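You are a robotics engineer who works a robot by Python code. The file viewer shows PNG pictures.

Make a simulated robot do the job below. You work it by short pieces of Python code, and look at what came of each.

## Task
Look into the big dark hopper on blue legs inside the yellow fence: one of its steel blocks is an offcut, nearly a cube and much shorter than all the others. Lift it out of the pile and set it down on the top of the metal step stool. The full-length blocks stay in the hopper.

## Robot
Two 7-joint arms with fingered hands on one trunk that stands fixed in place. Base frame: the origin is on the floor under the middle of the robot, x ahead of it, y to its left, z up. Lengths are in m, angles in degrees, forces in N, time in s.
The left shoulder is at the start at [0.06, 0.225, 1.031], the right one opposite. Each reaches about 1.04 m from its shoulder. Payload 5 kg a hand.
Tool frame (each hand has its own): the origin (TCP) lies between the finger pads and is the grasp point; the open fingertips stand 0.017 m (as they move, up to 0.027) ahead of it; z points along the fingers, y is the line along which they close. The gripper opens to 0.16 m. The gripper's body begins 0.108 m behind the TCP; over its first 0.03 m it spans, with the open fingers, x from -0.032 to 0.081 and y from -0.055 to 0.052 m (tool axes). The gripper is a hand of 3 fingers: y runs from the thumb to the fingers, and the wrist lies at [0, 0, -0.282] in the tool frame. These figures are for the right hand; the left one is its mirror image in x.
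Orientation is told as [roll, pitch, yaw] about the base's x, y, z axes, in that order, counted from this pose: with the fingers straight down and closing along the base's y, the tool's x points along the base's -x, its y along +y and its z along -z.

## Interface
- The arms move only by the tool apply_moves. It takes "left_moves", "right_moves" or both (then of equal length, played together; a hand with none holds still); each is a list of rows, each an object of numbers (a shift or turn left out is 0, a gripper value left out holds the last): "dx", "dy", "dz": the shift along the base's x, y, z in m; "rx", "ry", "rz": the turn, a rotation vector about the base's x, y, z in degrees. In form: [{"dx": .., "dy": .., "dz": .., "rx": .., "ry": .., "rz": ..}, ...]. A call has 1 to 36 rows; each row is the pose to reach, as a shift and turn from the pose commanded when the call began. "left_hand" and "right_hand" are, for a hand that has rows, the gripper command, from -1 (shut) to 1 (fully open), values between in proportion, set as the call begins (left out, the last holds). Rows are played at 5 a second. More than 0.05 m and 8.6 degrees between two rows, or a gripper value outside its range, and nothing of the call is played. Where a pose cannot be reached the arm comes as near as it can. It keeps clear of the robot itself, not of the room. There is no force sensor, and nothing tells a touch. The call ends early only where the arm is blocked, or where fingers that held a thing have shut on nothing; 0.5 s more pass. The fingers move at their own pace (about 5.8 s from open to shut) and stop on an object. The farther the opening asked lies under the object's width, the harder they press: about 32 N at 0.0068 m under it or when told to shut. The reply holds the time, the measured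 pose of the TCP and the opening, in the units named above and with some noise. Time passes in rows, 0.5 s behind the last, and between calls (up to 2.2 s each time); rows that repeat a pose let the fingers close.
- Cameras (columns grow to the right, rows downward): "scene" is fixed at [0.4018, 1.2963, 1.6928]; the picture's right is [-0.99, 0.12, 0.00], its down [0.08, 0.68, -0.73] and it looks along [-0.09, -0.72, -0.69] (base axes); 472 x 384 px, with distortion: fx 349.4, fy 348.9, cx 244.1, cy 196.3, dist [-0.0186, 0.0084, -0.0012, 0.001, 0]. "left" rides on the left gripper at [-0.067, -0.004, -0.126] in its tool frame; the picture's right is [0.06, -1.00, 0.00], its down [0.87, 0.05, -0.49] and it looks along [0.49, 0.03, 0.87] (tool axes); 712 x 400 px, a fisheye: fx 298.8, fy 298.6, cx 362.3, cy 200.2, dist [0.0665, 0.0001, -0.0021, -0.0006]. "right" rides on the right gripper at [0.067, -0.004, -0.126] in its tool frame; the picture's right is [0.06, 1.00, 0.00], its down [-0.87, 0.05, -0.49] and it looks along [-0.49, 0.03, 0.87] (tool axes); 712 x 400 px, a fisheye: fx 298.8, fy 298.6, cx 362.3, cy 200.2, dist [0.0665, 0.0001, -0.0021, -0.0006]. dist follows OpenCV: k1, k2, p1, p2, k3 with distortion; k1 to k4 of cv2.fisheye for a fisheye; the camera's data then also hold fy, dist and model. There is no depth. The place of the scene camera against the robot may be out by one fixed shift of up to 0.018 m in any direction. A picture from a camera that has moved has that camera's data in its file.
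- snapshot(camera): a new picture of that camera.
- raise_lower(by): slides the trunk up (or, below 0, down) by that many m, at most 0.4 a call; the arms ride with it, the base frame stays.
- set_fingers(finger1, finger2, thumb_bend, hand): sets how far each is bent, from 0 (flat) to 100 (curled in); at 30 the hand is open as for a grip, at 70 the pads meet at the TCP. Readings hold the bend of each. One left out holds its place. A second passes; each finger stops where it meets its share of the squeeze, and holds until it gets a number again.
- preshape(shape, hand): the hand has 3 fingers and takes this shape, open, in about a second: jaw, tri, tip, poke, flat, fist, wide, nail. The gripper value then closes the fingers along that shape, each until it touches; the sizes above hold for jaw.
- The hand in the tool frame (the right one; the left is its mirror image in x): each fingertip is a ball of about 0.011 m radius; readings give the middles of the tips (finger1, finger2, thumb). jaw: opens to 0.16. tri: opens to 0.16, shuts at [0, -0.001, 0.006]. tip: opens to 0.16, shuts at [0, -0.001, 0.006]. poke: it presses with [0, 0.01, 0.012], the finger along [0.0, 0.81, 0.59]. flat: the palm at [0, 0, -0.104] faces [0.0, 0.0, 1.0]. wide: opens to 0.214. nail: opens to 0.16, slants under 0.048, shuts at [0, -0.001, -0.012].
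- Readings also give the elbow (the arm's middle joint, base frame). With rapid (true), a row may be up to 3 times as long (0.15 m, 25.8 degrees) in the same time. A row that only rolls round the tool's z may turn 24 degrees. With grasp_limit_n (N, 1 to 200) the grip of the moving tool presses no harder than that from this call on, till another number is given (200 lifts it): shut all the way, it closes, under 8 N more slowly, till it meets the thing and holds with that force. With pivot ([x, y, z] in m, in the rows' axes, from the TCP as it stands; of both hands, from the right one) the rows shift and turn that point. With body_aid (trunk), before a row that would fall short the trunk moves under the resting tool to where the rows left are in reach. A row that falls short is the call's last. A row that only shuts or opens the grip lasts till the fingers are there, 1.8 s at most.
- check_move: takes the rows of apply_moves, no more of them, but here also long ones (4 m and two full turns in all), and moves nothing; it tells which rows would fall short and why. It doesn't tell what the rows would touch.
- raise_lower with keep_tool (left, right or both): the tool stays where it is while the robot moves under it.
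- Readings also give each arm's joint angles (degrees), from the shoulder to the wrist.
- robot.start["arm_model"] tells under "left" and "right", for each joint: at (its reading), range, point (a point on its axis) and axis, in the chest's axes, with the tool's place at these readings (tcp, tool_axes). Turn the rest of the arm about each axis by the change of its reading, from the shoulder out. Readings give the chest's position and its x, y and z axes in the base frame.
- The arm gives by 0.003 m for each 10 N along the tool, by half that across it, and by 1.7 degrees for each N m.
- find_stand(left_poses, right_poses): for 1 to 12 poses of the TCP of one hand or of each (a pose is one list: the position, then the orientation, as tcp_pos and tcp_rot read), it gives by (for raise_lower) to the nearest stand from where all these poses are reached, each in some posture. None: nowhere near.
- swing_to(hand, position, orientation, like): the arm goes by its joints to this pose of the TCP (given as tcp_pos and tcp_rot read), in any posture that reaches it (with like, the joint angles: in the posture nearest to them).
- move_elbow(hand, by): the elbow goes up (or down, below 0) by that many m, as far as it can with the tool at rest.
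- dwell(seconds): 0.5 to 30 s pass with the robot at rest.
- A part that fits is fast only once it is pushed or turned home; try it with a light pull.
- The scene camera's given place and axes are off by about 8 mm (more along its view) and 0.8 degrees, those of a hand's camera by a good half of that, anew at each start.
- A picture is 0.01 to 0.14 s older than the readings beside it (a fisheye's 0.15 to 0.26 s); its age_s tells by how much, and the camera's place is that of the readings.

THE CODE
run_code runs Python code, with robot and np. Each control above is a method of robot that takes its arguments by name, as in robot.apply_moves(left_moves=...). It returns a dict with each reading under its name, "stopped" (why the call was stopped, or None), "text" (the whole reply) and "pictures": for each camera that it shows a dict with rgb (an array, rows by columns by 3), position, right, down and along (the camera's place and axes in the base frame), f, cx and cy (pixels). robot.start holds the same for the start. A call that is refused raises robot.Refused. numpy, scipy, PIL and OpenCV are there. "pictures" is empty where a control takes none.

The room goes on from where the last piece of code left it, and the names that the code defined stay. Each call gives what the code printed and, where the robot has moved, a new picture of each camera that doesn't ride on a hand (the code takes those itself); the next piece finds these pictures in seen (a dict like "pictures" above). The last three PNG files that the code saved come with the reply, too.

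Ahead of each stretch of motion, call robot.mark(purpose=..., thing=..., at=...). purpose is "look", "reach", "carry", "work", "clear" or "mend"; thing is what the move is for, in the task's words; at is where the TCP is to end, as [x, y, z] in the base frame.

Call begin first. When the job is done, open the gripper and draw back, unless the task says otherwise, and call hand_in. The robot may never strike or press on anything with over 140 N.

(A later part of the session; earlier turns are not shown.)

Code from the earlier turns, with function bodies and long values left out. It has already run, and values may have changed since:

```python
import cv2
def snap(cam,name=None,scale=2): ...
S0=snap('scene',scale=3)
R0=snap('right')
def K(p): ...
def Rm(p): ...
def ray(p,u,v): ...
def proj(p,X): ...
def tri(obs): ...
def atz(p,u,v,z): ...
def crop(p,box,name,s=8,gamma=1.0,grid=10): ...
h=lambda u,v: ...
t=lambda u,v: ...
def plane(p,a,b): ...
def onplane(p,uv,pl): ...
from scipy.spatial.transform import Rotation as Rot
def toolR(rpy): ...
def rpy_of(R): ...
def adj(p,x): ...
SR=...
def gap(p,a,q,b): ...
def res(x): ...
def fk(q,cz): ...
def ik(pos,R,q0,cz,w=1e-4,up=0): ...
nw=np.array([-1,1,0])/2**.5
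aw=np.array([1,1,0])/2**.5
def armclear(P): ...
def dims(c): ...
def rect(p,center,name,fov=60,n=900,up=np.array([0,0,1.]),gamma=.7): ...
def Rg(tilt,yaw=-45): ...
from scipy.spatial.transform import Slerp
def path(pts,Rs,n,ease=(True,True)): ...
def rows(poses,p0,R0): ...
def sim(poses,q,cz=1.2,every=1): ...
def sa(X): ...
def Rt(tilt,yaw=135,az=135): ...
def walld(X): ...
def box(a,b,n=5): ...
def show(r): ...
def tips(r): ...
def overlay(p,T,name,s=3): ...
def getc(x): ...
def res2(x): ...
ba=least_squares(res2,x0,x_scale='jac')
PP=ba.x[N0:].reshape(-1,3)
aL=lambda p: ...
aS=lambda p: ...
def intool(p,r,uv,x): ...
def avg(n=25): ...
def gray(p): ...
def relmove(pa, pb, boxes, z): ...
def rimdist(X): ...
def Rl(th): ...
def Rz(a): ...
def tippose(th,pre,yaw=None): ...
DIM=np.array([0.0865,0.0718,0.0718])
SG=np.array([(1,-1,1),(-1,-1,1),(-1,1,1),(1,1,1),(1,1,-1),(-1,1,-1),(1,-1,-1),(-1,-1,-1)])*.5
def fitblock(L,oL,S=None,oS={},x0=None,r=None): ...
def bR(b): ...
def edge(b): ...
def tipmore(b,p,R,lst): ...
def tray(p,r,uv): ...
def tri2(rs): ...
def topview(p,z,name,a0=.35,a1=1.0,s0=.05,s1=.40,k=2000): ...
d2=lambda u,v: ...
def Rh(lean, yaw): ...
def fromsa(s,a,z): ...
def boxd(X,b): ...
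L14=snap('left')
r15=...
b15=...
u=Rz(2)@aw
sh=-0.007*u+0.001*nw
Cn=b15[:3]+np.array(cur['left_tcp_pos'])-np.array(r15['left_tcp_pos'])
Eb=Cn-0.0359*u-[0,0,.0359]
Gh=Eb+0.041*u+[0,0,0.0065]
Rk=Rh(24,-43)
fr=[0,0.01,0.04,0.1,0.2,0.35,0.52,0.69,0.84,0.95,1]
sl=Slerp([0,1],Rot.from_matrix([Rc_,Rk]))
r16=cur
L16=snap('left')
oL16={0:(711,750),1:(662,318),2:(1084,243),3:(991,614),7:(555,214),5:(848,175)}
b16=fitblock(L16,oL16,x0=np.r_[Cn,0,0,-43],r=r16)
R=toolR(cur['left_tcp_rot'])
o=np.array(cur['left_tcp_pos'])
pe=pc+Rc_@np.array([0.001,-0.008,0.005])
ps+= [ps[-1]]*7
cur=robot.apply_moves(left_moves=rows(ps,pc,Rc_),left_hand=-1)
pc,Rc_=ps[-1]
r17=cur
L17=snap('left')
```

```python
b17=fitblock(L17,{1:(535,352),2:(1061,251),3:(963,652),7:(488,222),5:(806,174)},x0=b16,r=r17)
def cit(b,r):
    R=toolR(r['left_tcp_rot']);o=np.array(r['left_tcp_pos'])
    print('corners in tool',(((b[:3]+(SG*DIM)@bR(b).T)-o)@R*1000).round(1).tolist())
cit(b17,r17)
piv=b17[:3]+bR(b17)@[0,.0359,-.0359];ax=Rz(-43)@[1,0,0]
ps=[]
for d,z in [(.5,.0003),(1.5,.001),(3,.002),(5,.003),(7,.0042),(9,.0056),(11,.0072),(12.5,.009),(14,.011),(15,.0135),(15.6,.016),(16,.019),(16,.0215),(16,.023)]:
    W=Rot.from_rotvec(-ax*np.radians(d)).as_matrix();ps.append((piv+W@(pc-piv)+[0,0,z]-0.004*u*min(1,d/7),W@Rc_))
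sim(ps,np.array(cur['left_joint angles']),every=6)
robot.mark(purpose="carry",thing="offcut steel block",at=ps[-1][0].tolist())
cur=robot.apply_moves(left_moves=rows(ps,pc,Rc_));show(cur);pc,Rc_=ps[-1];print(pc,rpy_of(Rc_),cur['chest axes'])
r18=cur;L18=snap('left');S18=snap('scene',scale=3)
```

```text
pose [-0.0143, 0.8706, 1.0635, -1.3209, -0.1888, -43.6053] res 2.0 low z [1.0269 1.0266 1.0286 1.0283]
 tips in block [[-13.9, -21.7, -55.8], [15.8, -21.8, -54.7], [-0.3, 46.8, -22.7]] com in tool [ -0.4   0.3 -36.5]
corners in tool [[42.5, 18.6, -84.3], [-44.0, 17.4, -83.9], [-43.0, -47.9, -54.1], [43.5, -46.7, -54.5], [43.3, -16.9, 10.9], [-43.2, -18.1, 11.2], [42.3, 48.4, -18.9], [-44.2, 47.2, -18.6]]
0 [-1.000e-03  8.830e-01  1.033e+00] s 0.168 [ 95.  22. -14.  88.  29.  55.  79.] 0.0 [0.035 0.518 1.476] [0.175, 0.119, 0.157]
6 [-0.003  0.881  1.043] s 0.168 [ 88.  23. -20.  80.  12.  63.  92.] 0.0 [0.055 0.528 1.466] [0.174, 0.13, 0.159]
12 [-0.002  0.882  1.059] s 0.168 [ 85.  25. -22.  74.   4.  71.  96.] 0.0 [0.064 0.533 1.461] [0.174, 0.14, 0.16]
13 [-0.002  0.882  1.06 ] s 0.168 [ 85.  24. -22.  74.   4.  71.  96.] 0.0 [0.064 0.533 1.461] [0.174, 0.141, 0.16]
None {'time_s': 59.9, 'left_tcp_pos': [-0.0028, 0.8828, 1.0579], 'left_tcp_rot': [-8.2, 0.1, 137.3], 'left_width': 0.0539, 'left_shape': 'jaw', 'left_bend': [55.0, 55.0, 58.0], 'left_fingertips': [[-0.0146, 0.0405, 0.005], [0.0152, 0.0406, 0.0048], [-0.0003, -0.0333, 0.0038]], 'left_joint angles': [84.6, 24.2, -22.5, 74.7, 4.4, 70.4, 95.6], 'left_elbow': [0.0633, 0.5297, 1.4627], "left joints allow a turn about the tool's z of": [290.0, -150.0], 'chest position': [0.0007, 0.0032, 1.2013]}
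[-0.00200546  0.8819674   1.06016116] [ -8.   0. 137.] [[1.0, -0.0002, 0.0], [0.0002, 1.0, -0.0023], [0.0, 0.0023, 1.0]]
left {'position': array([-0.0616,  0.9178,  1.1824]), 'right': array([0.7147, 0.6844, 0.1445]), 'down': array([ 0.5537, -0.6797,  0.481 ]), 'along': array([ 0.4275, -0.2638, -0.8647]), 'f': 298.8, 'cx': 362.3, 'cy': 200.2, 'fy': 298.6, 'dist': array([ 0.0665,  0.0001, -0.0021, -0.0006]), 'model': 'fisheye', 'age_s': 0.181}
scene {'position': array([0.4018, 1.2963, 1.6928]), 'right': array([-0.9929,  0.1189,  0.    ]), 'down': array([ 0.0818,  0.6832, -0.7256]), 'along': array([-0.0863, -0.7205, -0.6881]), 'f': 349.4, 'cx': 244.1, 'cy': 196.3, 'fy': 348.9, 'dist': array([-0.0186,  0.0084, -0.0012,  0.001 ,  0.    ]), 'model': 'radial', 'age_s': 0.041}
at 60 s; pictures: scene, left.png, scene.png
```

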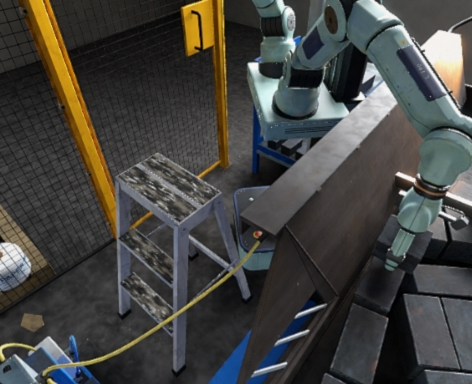

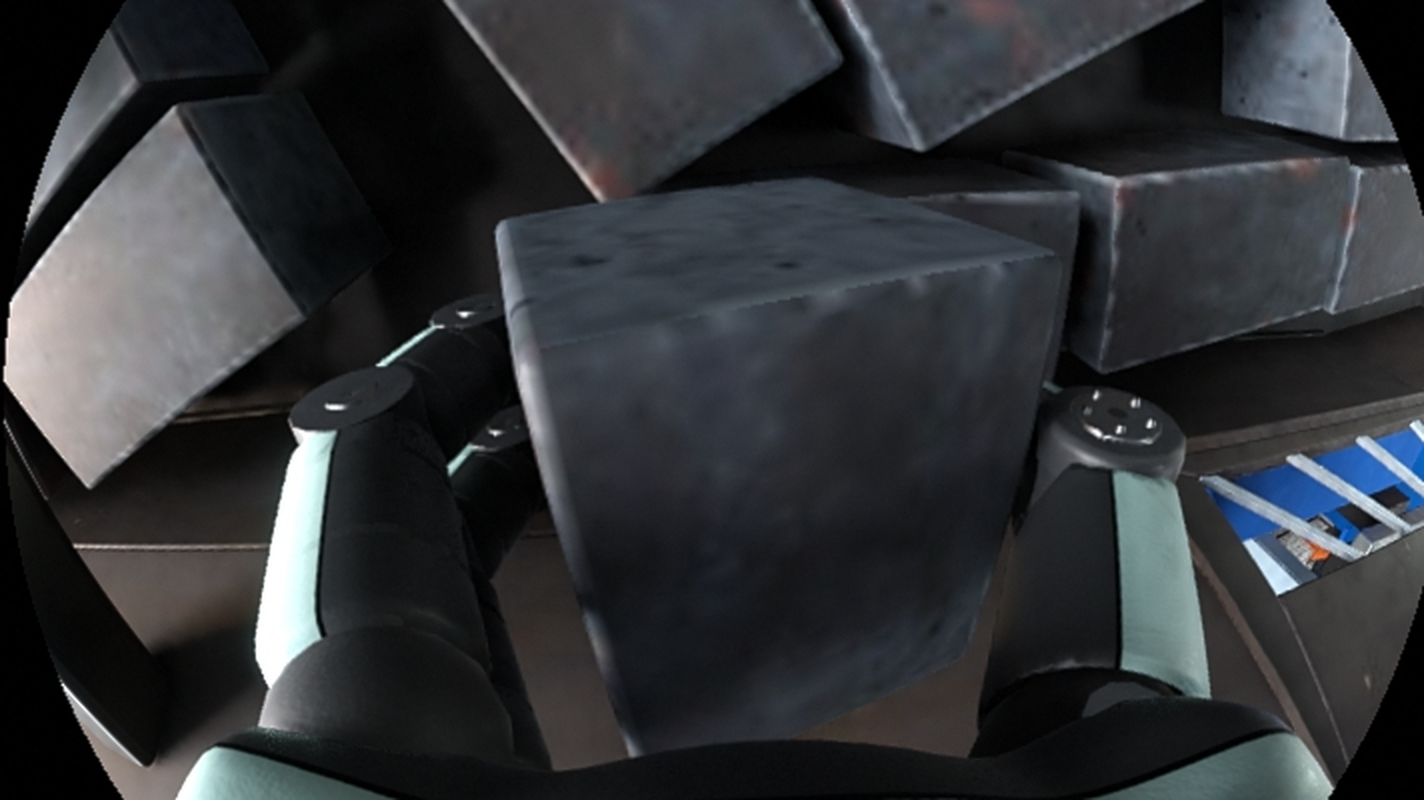

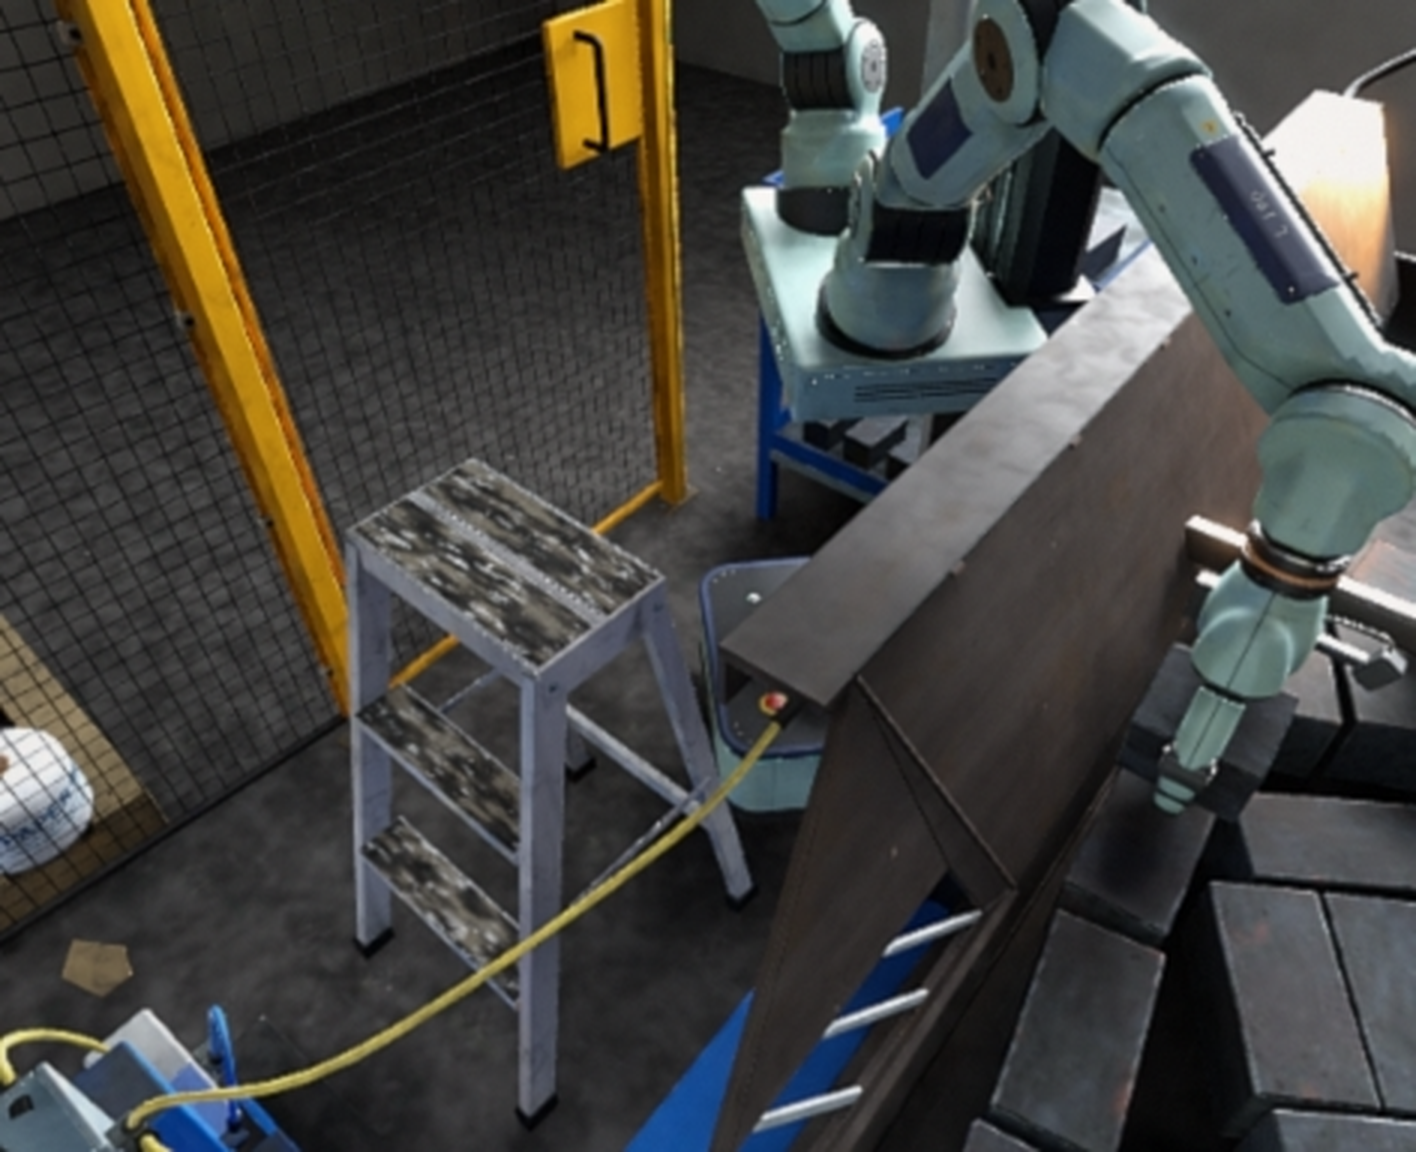

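```python
b18=fitblock(L18,{1:(535,352),2:(1064,254),3:(965,656),7:(494,222),5:(812,176)},x0=np.r_[b17[:3]+[0,0,.03],-17,0,-43],r=r18);cit(b18,r18)
BT=((b18[:3]+box(-DIM/2,DIM/2)@bR(b18).T)-r18['left_tcp_pos'])@toolR(r18['left_tcp_rot'])
prof=np.array([(-.075,.9),(-.075,1.253),(0.008,1.253),(.118,1.05),(.118,.94)])
HP2=np.r_[BT,box([-.028,-.088,-.1],[.028,.08,.018]),box([-.085,-.057,-.15],[.035,.057,-.105]),box([-.045,-.05,-.28],[.055,.05,-.15])]
top=np.array([0.008,0.825,1.305]);Rtop=Rh(7,-45)
ps=path([pc,[-0.004,0.878,1.15],[0.0,0.855,1.245],top],[Rc_,Rh(7.5,-43),Rh(7,-44),Rtop],16)
print([round(walld(p+HP2@R.T),3) for p,R in ps])
q=sim(ps,np.array(cur['left_joint angles']),every=4)
rw=rows(ps,pc,Rc_);ck=robot.check_move(left_moves=rw)['text'];print(ck)
if ck.startswith('every'):
    robot.mark(purpose="carry",thing="offcut steel block",at=top.tolist())
    cur=robot.apply_moves(left_moves=rw);show(cur);pc,Rc_=ps[-1];print(pc,rpy_of(Rc_))
    r19=cur;L19=snap('left');S19=snap('scene',scale=3)
```

```text
pose [-0.0074, 0.8792, 1.0942, -15.2674, -0.4944, -43.5789] res 2.0 low z [1.0505 1.0497 1.0694 1.0687]
 tips in block [[-13.5, -20.3, -54.2], [16.3, -20.0, -54.1], [-0.3, 47.2, -23.7]] com in tool [ -0.9   0.5 -36.8]
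corners in tool [[41.7, 19.7, -84.4], [-44.8, 18.5, -83.6], [-43.6, -47.3, -55.0], [42.9, -46.1, -55.8], [43.0, -17.5, 10.1], [-43.4, -18.7, 10.9], [41.9, 48.3, -18.5], [-44.6, 47.1, -17.7]]
[0.009, 0.015, 0.023, 0.032, 0.04, 0.049, 0.056, 0.063, 0.069, 0.073, 0.077, 0.079, 0.081, 0.081, 0.082, 0.082]
0 [-0.002  0.882  1.064] s 0.168 [ 84.  24. -23.  74.   4.  71.  96.] 0.0 [0.065 0.532 1.462] [0.175, 0.143, 0.16]
4 [-0.004  0.88   1.129] s 0.167 [ 84.  21. -24.  69.  -2.  81.  94.] 0.0 [0.063 0.516 1.479] [0.186, 0.188, 0.16]
8 [-0.003  0.868  1.206] s 0.158 [ 84.  17. -24.  63.  -9.  94.  92.] 0.0 [0.06  0.498 1.497] [0.197, 0.238, 0.151]
12 [0.004 0.84  1.278] s 0.133 [ 83.  12. -25.  59. -16. 104.  88.] 0.0 [0.059 0.471 1.52 ] [0.211, 0.277, 0.129]
15 [0.008 0.825 1.305] s 0.12 [ 82.  10. -24.  59. -19. 108.  87.] 0.0 [0.059 0.458 1.53 ] [0.217, 0.291, 0.125]
every row is in reach
left fingertips at the last pose, as now bent (base frame): [[-0.032, 0.808, 1.295], [-0.011, 0.786, 1.295], [0.03, 0.849, 1.305]]
None {'time_s': 64.3, 'left_tcp_pos': [0.0075, 0.8255, 1.3048], 'left_tcp_rot': [-6.6, 0.3, 135.2], 'left_width': 0.0542, 'left_shape': 'jaw', 'left_bend': [55.0, 55.0, 58.0], 'left_fingertips': [[-0.0146, 0.0405, 0.005], [0.0152, 0.0406, 0.0048], [-0.0003, -0.0333, 0.0038]], 'left_joint angles': [82.2, 9.7, -24.2, 59.0, -19.8, 108.5, 87.1], 'left_elbow': [0.058, 0.4573, 1.5303], "left joints allow a turn about the tool's z of": [260.0, -90.0], 'chest position': [-0.0011, 0.0019, 1.2009]}
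[0.008 0.825 1.305] [ -7.   0. 135.]
left {'position': array([-0.0475,  0.8656,  1.4295]), 'right': array([0.742 , 0.6604, 0.1151]), 'down': array([ 0.5372, -0.6884,  0.4873]), 'along': array([ 0.4012, -0.2997, -0.8656]), 'f': 298.8, 'cx': 362.3, 'cy': 200.2, 'fy': 298.6, 'dist': array([ 0.0665,  0.0001, -0.0021, -0.0006]), 'model': 'fisheye', 'age_s': 0.17}
scene {'position': array([0.4018, 1.2963, 1.6928]), 'right': array([-0.9929,  0.1189,  0.    ]), 'down': array([ 0.0818,  0.6832, -0.7256]), 'along': array([-0.0863, -0.7205, -0.6881]), 'f': 349.4, 'cx': 244.1, 'cy': 196.3, 'fy': 348.9, 'dist': array([-0.0186,  0.0084, -0.0012,  0.001 ,  0.    ]), 'model': 'radial', 'age_s': 0.031}
at 64 s; pictures: scene, left.png, scene.png
```

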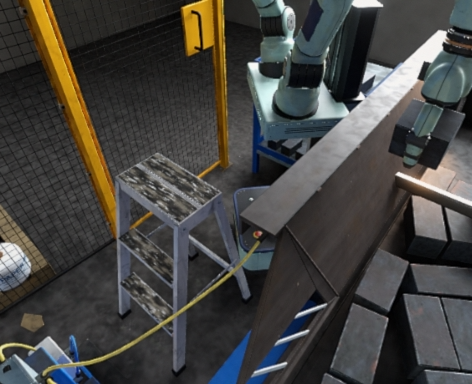

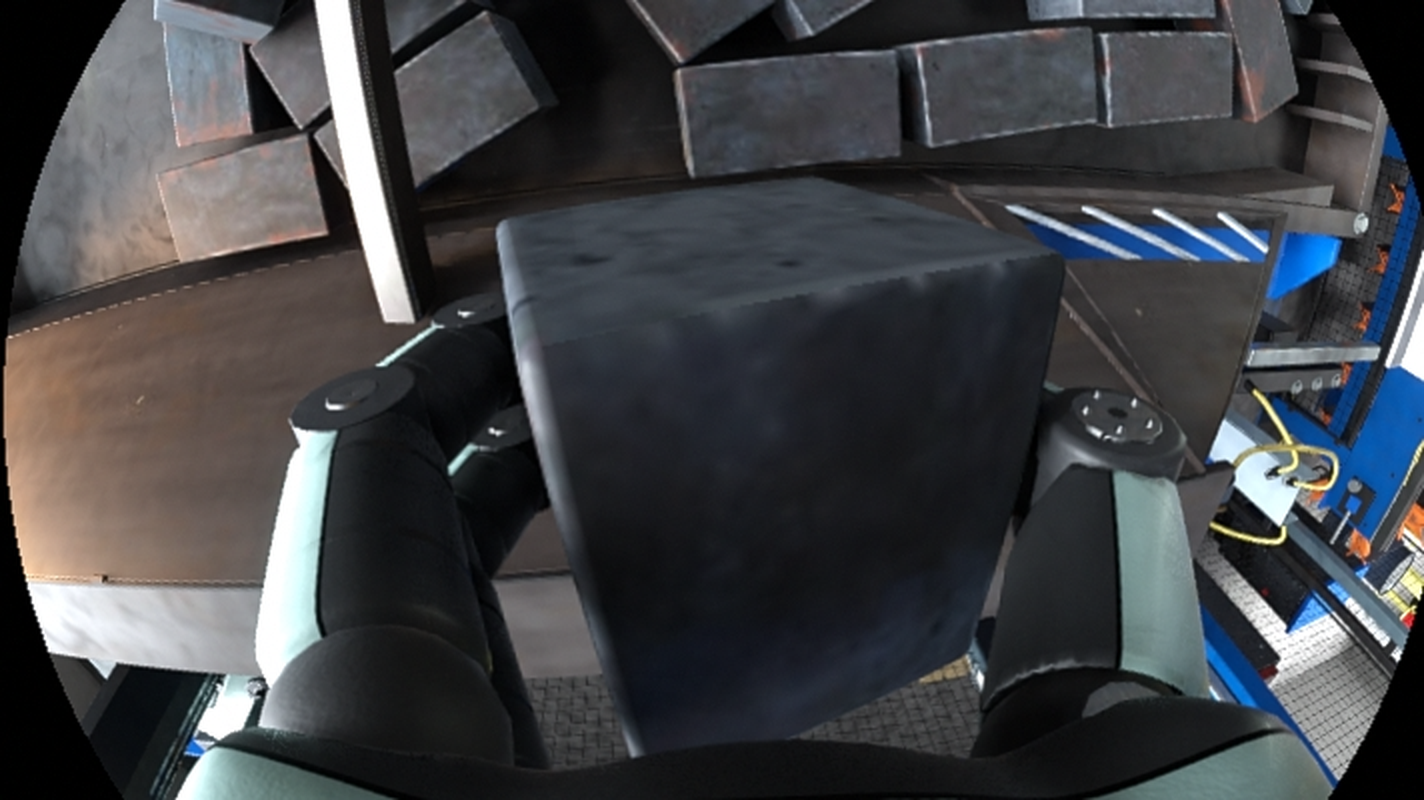

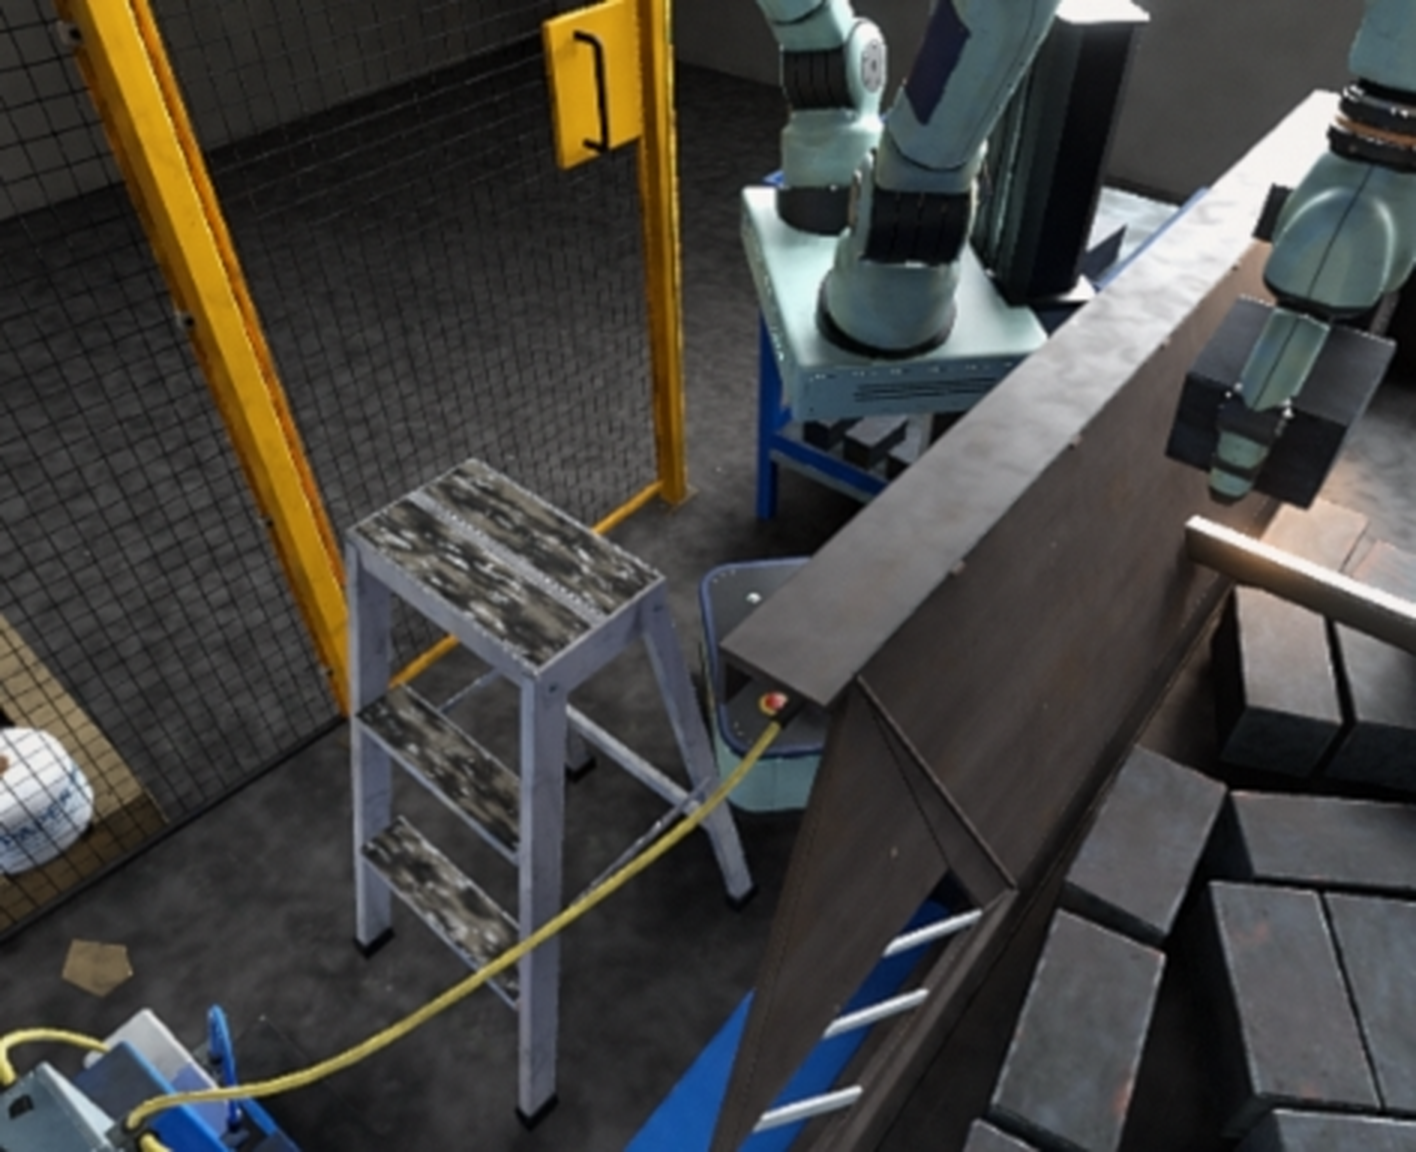

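```python
SC=PP[4:8].mean(0);Rp=Rh(3,-137.5);print(Rp.round(3))
pa=SC-0.018*Rp[:,1];pa[2]=0.925
ps=path([pc,[0.07,0.74,1.335],[0.19,0.62,1.32],[0.36,0.48,1.21],[0.51,0.365,1.04],pa],[Rc_,Rh(6,-54),Rh(5,-72),Rh(5,-100),Rh(4,-126),Rp],36)
print([round(walld(p+HP2@R.T),3) for p,R in ps])
q=sim(ps,np.array(cur['left_joint angles']),every=4)
rw=rows(ps,pc,Rc_);ck=robot.check_move(left_moves=rw)['text'];print(ck)
print(max(np.linalg.norm(a[0]-b[0]) for a,b in zip(ps[1:],ps[:-1])))
if ck.startswith('every') and min(walld(p+HP2@R.T) for p,R in ps)>0.045:
    robot.mark(purpose="carry",thing="offcut steel block",at=pa.tolist())
    cur=robot.apply_moves(left_moves=rw);show(cur);pc,Rc_=ps[-1];print(pc,rpy_of(Rc_))
    r20=cur;L20=snap('left');R20=snap('right');S20=snap('scene',scale=3)
```

```text
[[-0.737 -0.675  0.035]
 [-0.676  0.736 -0.039]
 [-0.    -0.052 -0.999]]
[0.08, 0.076, 0.07, 0.063, 0.055, 0.053, 0.057, 0.059, 0.059, 0.057, 0.052, 0.046, 0.051, 0.067, 0.089, 0.113, 0.137, 0.161, 0.178, 0.198, 0.22, 0.245, 0.271, 0.296, 0.322, 0.345, 0.366, 0.386, 0.404, 0.42, 0.434, 0.446, 0.454, 0.46, 0.464, 0.465]
0 [0.009 0.823 1.306] s 0.118 [ 82.  10. -24.  59. -20. 108.  87.] 0.0 [0.059 0.455 1.531] [0.218, 0.293, 0.123]
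4 [0.043 0.775 1.325] s 0.06 [ 77.   1. -20.  68. -25. 106.  90.] 0.0 [0.057 0.404 1.561] [0.235, 0.326, 0.09]
8 [0.116 0.69  1.338] s -0.052 [ 70. -12. -10.  83. -33. 102.  96.] 0.0 [0.039 0.326 1.59 ] [0.251, 0.358, 0.085]
12 [0.206 0.606 1.313] s -0.174 [ 65. -19.   3.  98. -34.  96. 104.] 0.0 [0.023 0.282 1.598] [0.257, 0.353, 0.119]
16 [0.292 0.533 1.263] s -0.287 [ 59. -18.  14. 108. -31.  85. 111.] 0.0 [0.022 0.282 1.598] [0.256, 0.352, 0.215]
20 [0.376 0.468 1.197] s -0.392 [ 54. -11.  24. 115. -31.  72. 121.] 0.0 [0.05  0.324 1.591] [0.254, 0.372, 0.315]
24 [0.454 0.408 1.119] s -0.49 [ 47.   4.  32. 116. -40.  62. 135.] 0.0 [0.119 0.392 1.563] [0.252, 0.362, 0.407]
28 [0.517 0.359 1.027] s -0.569 [ 38.  22.  31. 114. -54.  56. 145.] 0.0 [0.214 0.438 1.506] [0.259, 0.34, 0.481]
32 [0.553 0.33  0.946] s -0.615 [ 32.  34.  27. 110. -63.  51. 149.] 0.0 [0.286 0.446 1.451] [0.269, 0.337, 0.527]
35 [0.562 0.323 0.925] s -0.626 [ 31.  38.  26. 109. -65.  50. 149.] 0.0 [0.303 0.445 1.435] [0.269, 0.338, 0.539]
every row is in reach
left fingertips at the last pose, as now bent (base frame): [[0.544, 0.364, 0.918], [0.522, 0.344, 0.918], [0.583, 0.299, 0.923]]
0.03148370009641672
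None {'time_s': 71.9, 'left_tcp_pos': [0.562, 0.3209, 0.9263], 'left_tcp_rot': [-3.1, 0.5, 42.8], 'left_width': 0.0536, 'left_shape': 'jaw', 'left_bend': [55.0, 55.0, 58.0], 'left_fingertips': [[-0.0146, 0.0405, 0.005], [0.0152, 0.0406, 0.0048], [0.0, -0.0337, 0.004]], 'left_joint angles': [33.1, 38.3, 28.8, 109.1, -66.8, 51.8, 150.2], 'left_elbow': [0.2997, 0.4519, 1.4317], "left joints allow a turn about the tool's z of": [320.0, -160.0], 'chest position': [0.0017, 0.0012, 1.2016]}
[0.56158062 0.32335762 0.925     ] [-3.   0.  42.5]
left {'position': array([0.6111, 0.3678, 1.0508]), 'right': array([ 0.632 , -0.7729,  0.0566]), 'down': array([-0.69  , -0.528 ,  0.4952]), 'along': array([-0.3528, -0.3521, -0.867 ]), 'f': 298.8, 'cx': 362.3, 'cy': 200.2, 'fy': 298.6, 'dist': array([ 0.0665,  0.0001, -0.0021, -0.0006]), 'model': 'fisheye', 'age_s': 0.185}
right {'position': array([0.4645, 0.0597, 1.551 ]), 'right': array([-6.380e-02,  9.979e-01, -2.000e-04]), 'down': array([0.8698, 0.0557, 0.4902]), 'along': array([ 0.4892,  0.0311, -0.8716]), 'f': 298.8, 'cx': 362.3, 'cy': 200.2, 'fy': 298.6, 'dist': array([ 0.0665,  0.0001, -0.0021, -0.0006]), 'model': 'fisheye', 'age_s': 0.206}
scene {'position': array([0.4018, 1.2963, 1.6928]), 'right': array([-0.9929,  0.1189,  0.    ]), 'down': array([ 0.0818,  0.6832, -0.7256]), 'along': array([-0.0863, -0.7205, -0.6881]), 'f': 349.4, 'cx': 244.1, 'cy': 196.3, 'fy': 348.9, 'dist': array([-0.0186,  0.0084, -0.0012,  0.001 ,  0.    ]), 'model': 'radial', 'age_s': 0.045}
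at 72 s; pictures: scene, left.png, right.png, scene.png
```

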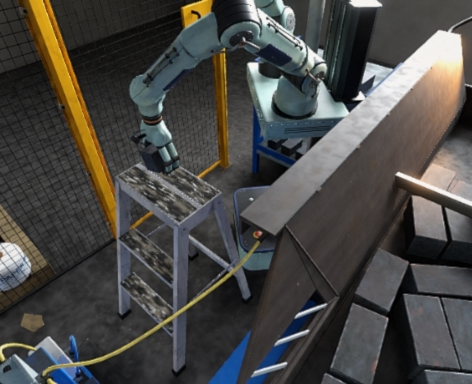

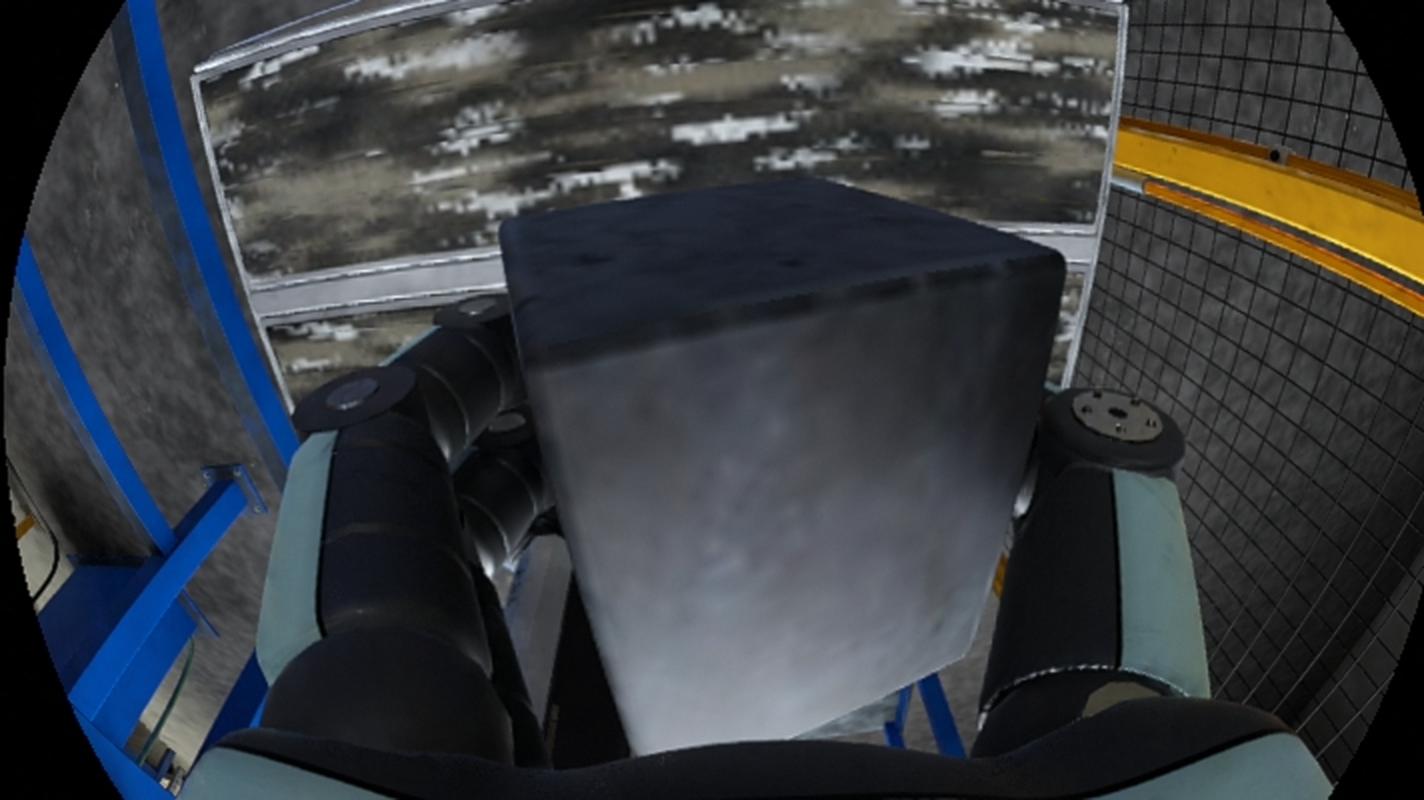

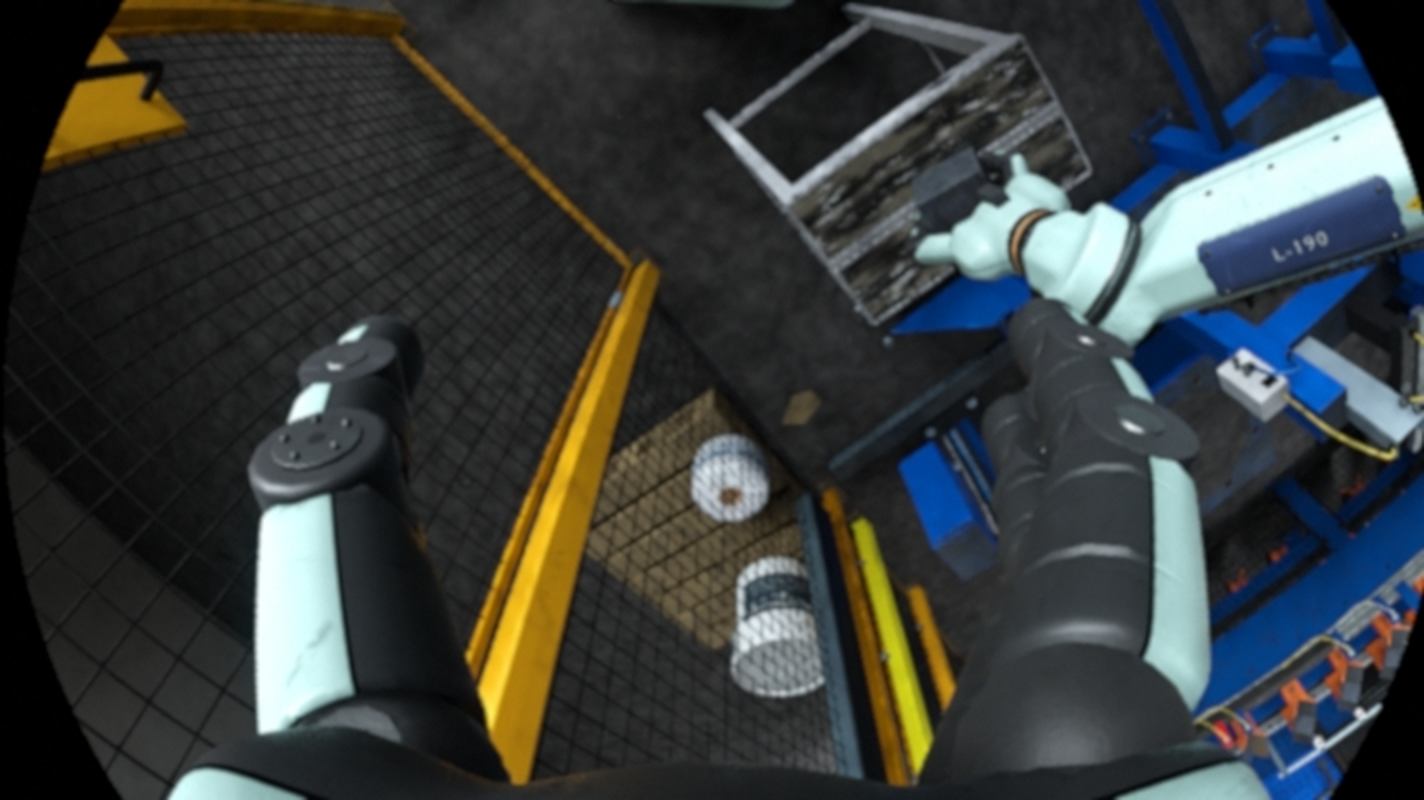

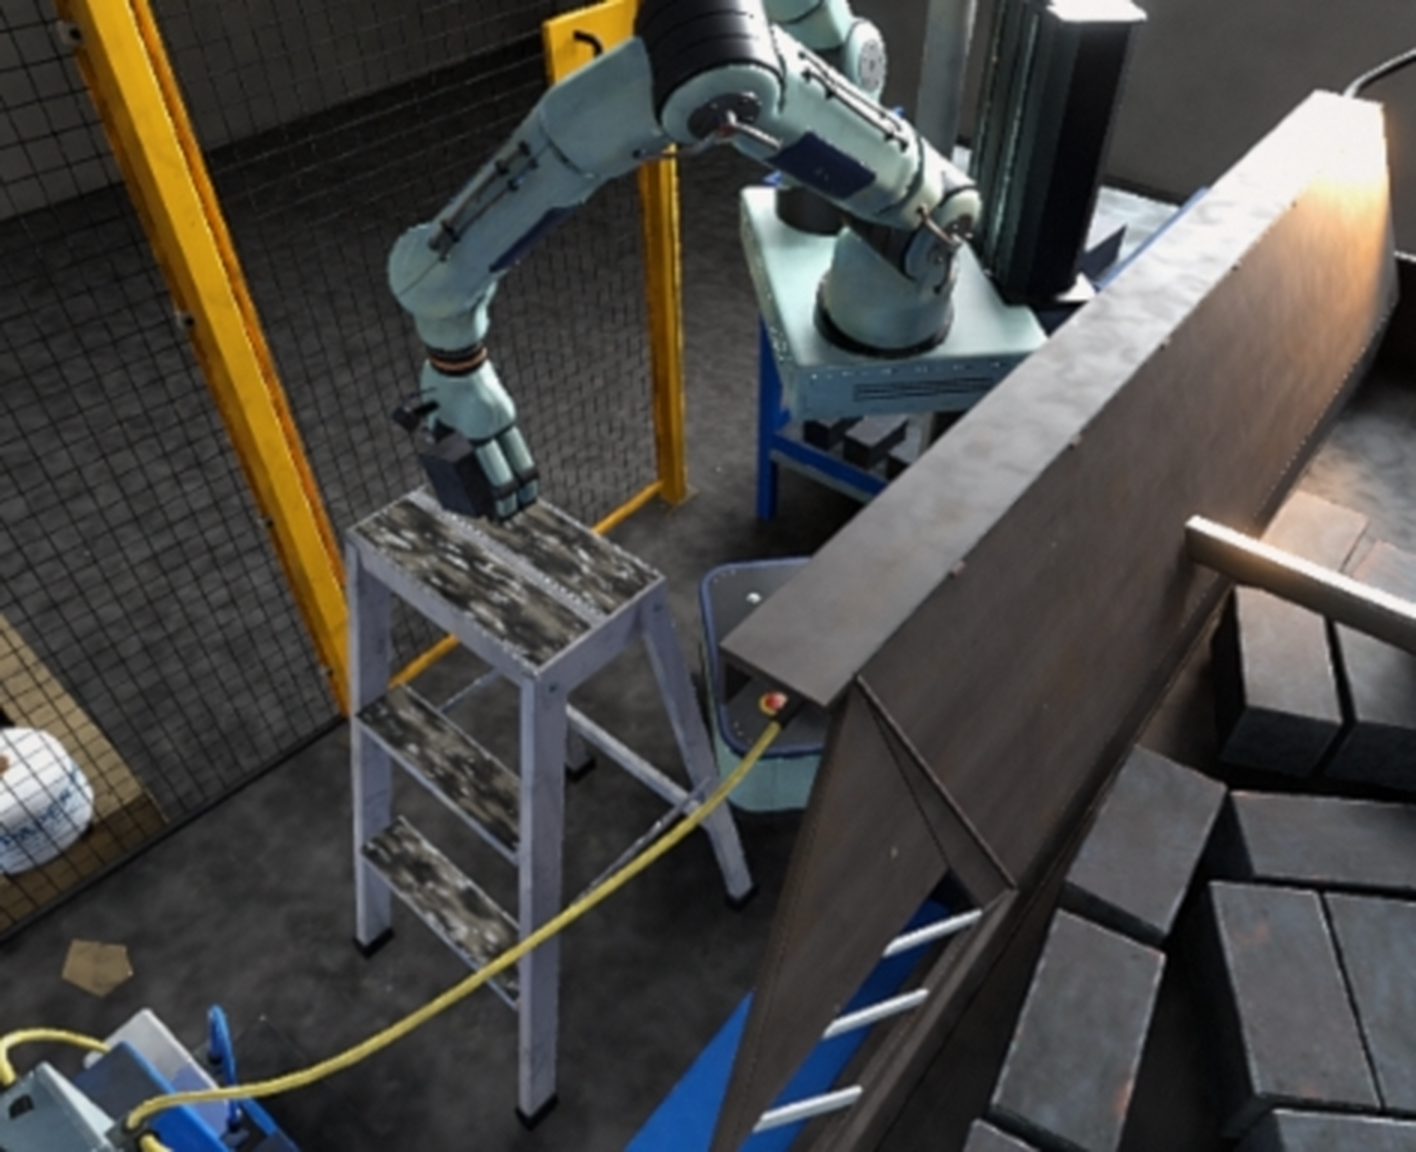

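```python
aR=lambda p:adj(p,ba.x[12:18])
for i,uv in [(2,(191,70)),(3,(1128,3))]:
    print(tri([(aL(L20),*h(*uv)),(aS(S0),*SR[i][0]),(aR(R0),*SR[i][1])]),tri([(aL(L20),*h(*uv)),(aS(S0),*SR[i][0])]),tri([(aL(L20),*h(*uv)),(aR(R0),*SR[i][1])]),PP[4+i])
print(np.linalg.norm(PP[6]-PP[7]))
for z in [.84,.845,.85]:
    a,b=atz(aL(L20),*h(191,70),z),atz(aL(L20),*h(1128,3),z);print(z,np.linalg.norm(a-b),a,b)
crop(L20,(80,20,280,220),'a.png',6,0.8,20)
```

```text
(array([0.5051, 0.5354, 0.8441]), [0.0055, 0.0016, 0.0053]) (array([0.507 , 0.5376, 0.8477]), [0.0022, 0.0022]) (array([0.5024, 0.5474, 0.8299]), [0.0038, 0.0038]) [0.50381895 0.53273611 0.84276635]
(array([0.7413, 0.2738, 0.846 ]), [0.0036, 0.0007, 0.0036]) (array([0.7406, 0.2773, 0.8508]), [0.0013, 0.0013]) (array([0.7422, 0.274 , 0.8443]), [0.0035, 0.0035]) [0.73914859 0.2733391  0.84517545]
0.35024655433968677
0.84 0.36536946273339277 [0.50559469 0.54414804 0.84      ] [0.74914151 0.27178836 0.84      ]
0.845 0.3569389235775101 [0.50795557 0.54013364 0.845     ] [0.74588278 0.27405839 0.845     ]
0.85 0.3485083844216275 [0.51031645 0.53611924 0.85      ] [0.74262406 0.27632842 0.85      ]
at 72 s; pictures: a.png
```

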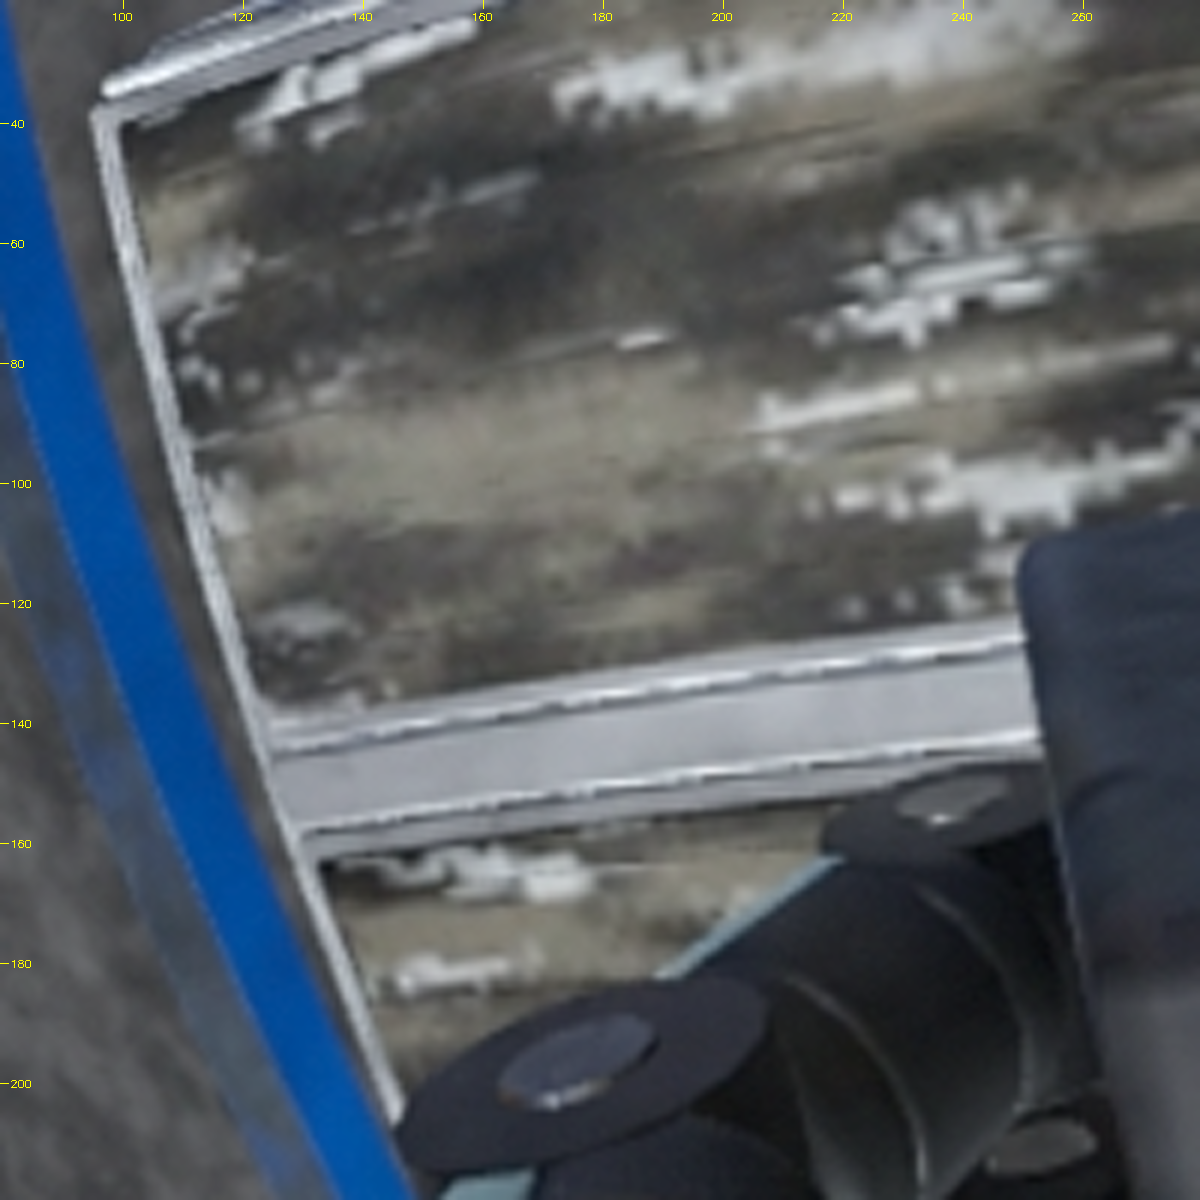

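```python
Rp0=Rh(0,-137.5);pe=pc.copy();pe[2]=0.866;pe[:2]+=[0.001,0.003]
ps=path([pc,pe],[Rc_,Rp0],10)
robot.mark(purpose="carry",thing="offcut steel block",at=pe.tolist())
cur=robot.apply_moves(left_moves=rows(ps,pc,Rc_));show(cur);pc,Rc_=ps[-1];print(pc,rpy_of(Rc_),cur['chest axes'],r20['chest axes'])
r21=cur;L21=snap('left');S21=snap('scene',scale=1)
crop(S21,(105,120,235,240),'a.png',8,0.7)
def ortho(p,z,c,ex,ey,w,hh,k=2000):
    A,B=np.meshgrid(np.arange(-w,w,1/k),np.arange(-hh,hh,1/k));X=c+A.reshape(-1,1)*ex+B.reshape(-1,1)*ey;X[:,2]=z
    m=proj(p,X).reshape(*A.shape,2).astype(np.float32);return cv2.remap(gray(p),m[...,0],m[...,1],cv2.INTER_LINEAR).astype(np.float32)
c0=SC-0.07*Rp0[:,0]
for z in np.arange(.838,.858,.002):
    a=ortho(aL(L20),z,c0,Rp0[:,1],Rp0[:,0],.14,.022);b=ortho(aL(L21),z,c0,Rp0[:,1],Rp0[:,0],.13,.012)
    print(round(z,3),cv2.matchTemplate(a,b,cv2.TM_CCOEFF_NORMED).max().round(3))
```

```text
None {'time_s': 74.9, 'left_tcp_pos': [0.5623, 0.3273, 0.8668], 'left_tcp_rot': [0.2, 0.4, 42.7], 'left_width': 0.0535, 'left_shape': 'jaw', 'left_bend': [55.0, 55.0, 58.0], 'left_fingertips': [[-0.0146, 0.0405, 0.0057], [0.0152, 0.0406, 0.0048], [0.0, -0.0337, 0.004]], 'left_joint angles': [29.6, 44.8, 22.6, 106.8, -71.6, 49.4, 154.9], 'left_elbow': [0.3345, 0.4452, 1.3958], "left joints allow a turn about the tool's z of": [330.0, -140.0], 'chest position': [0.0017, 0.0013, 1.2015]}
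[0.56258062 0.32635762 0.866     ] [ 0.   0.  42.5] [[1.0, 0.0, -0.0019], [0.0, 1.0, -0.0014], [0.0019, 0.0014, 1.0]] [[1.0, 0.0, -0.0019], [0.0, 1.0, -0.0013], [0.0019, 0.0013, 1.0]]
left {'position': array([0.6151, 0.3692, 0.9925]), 'right': array([ 0.6339, -0.7734, -0.0015]), 'down': array([-0.6719, -0.5516,  0.4942]), 'along': array([-0.383 , -0.3122, -0.8693]), 'f': 298.8, 'cx': 362.3, 'cy': 200.2, 'fy': 298.6, 'dist': array([ 0.0665,  0.0001, -0.0021, -0.0006]), 'model': 'fisheye', 'age_s': 0.186}
scene {'position': array([0.4018, 1.2963, 1.6928]), 'right': array([-0.9929,  0.1189,  0.    ]), 'down': array([ 0.0818,  0.6832, -0.7256]), 'along': array([-0.0863, -0.7205, -0.6881]), 'f': 349.4, 'cx': 244.1, 'cy': 196.3, 'fy': 348.9, 'dist': array([-0.0186,  0.0084, -0.0012,  0.001 ,  0.    ]), 'model': 'radial', 'age_s': 0.046}
0.838 0.741
0.84 0.75
0.842 0.761
0.844 0.772
0.846 0.781
0.848 0.79
0.85 0.798
0.852 0.801
0.854 0.801
0.856 0.797
0.858 0.791
at 75 s; pictures: scene, left.png, scene.png, a.png
```

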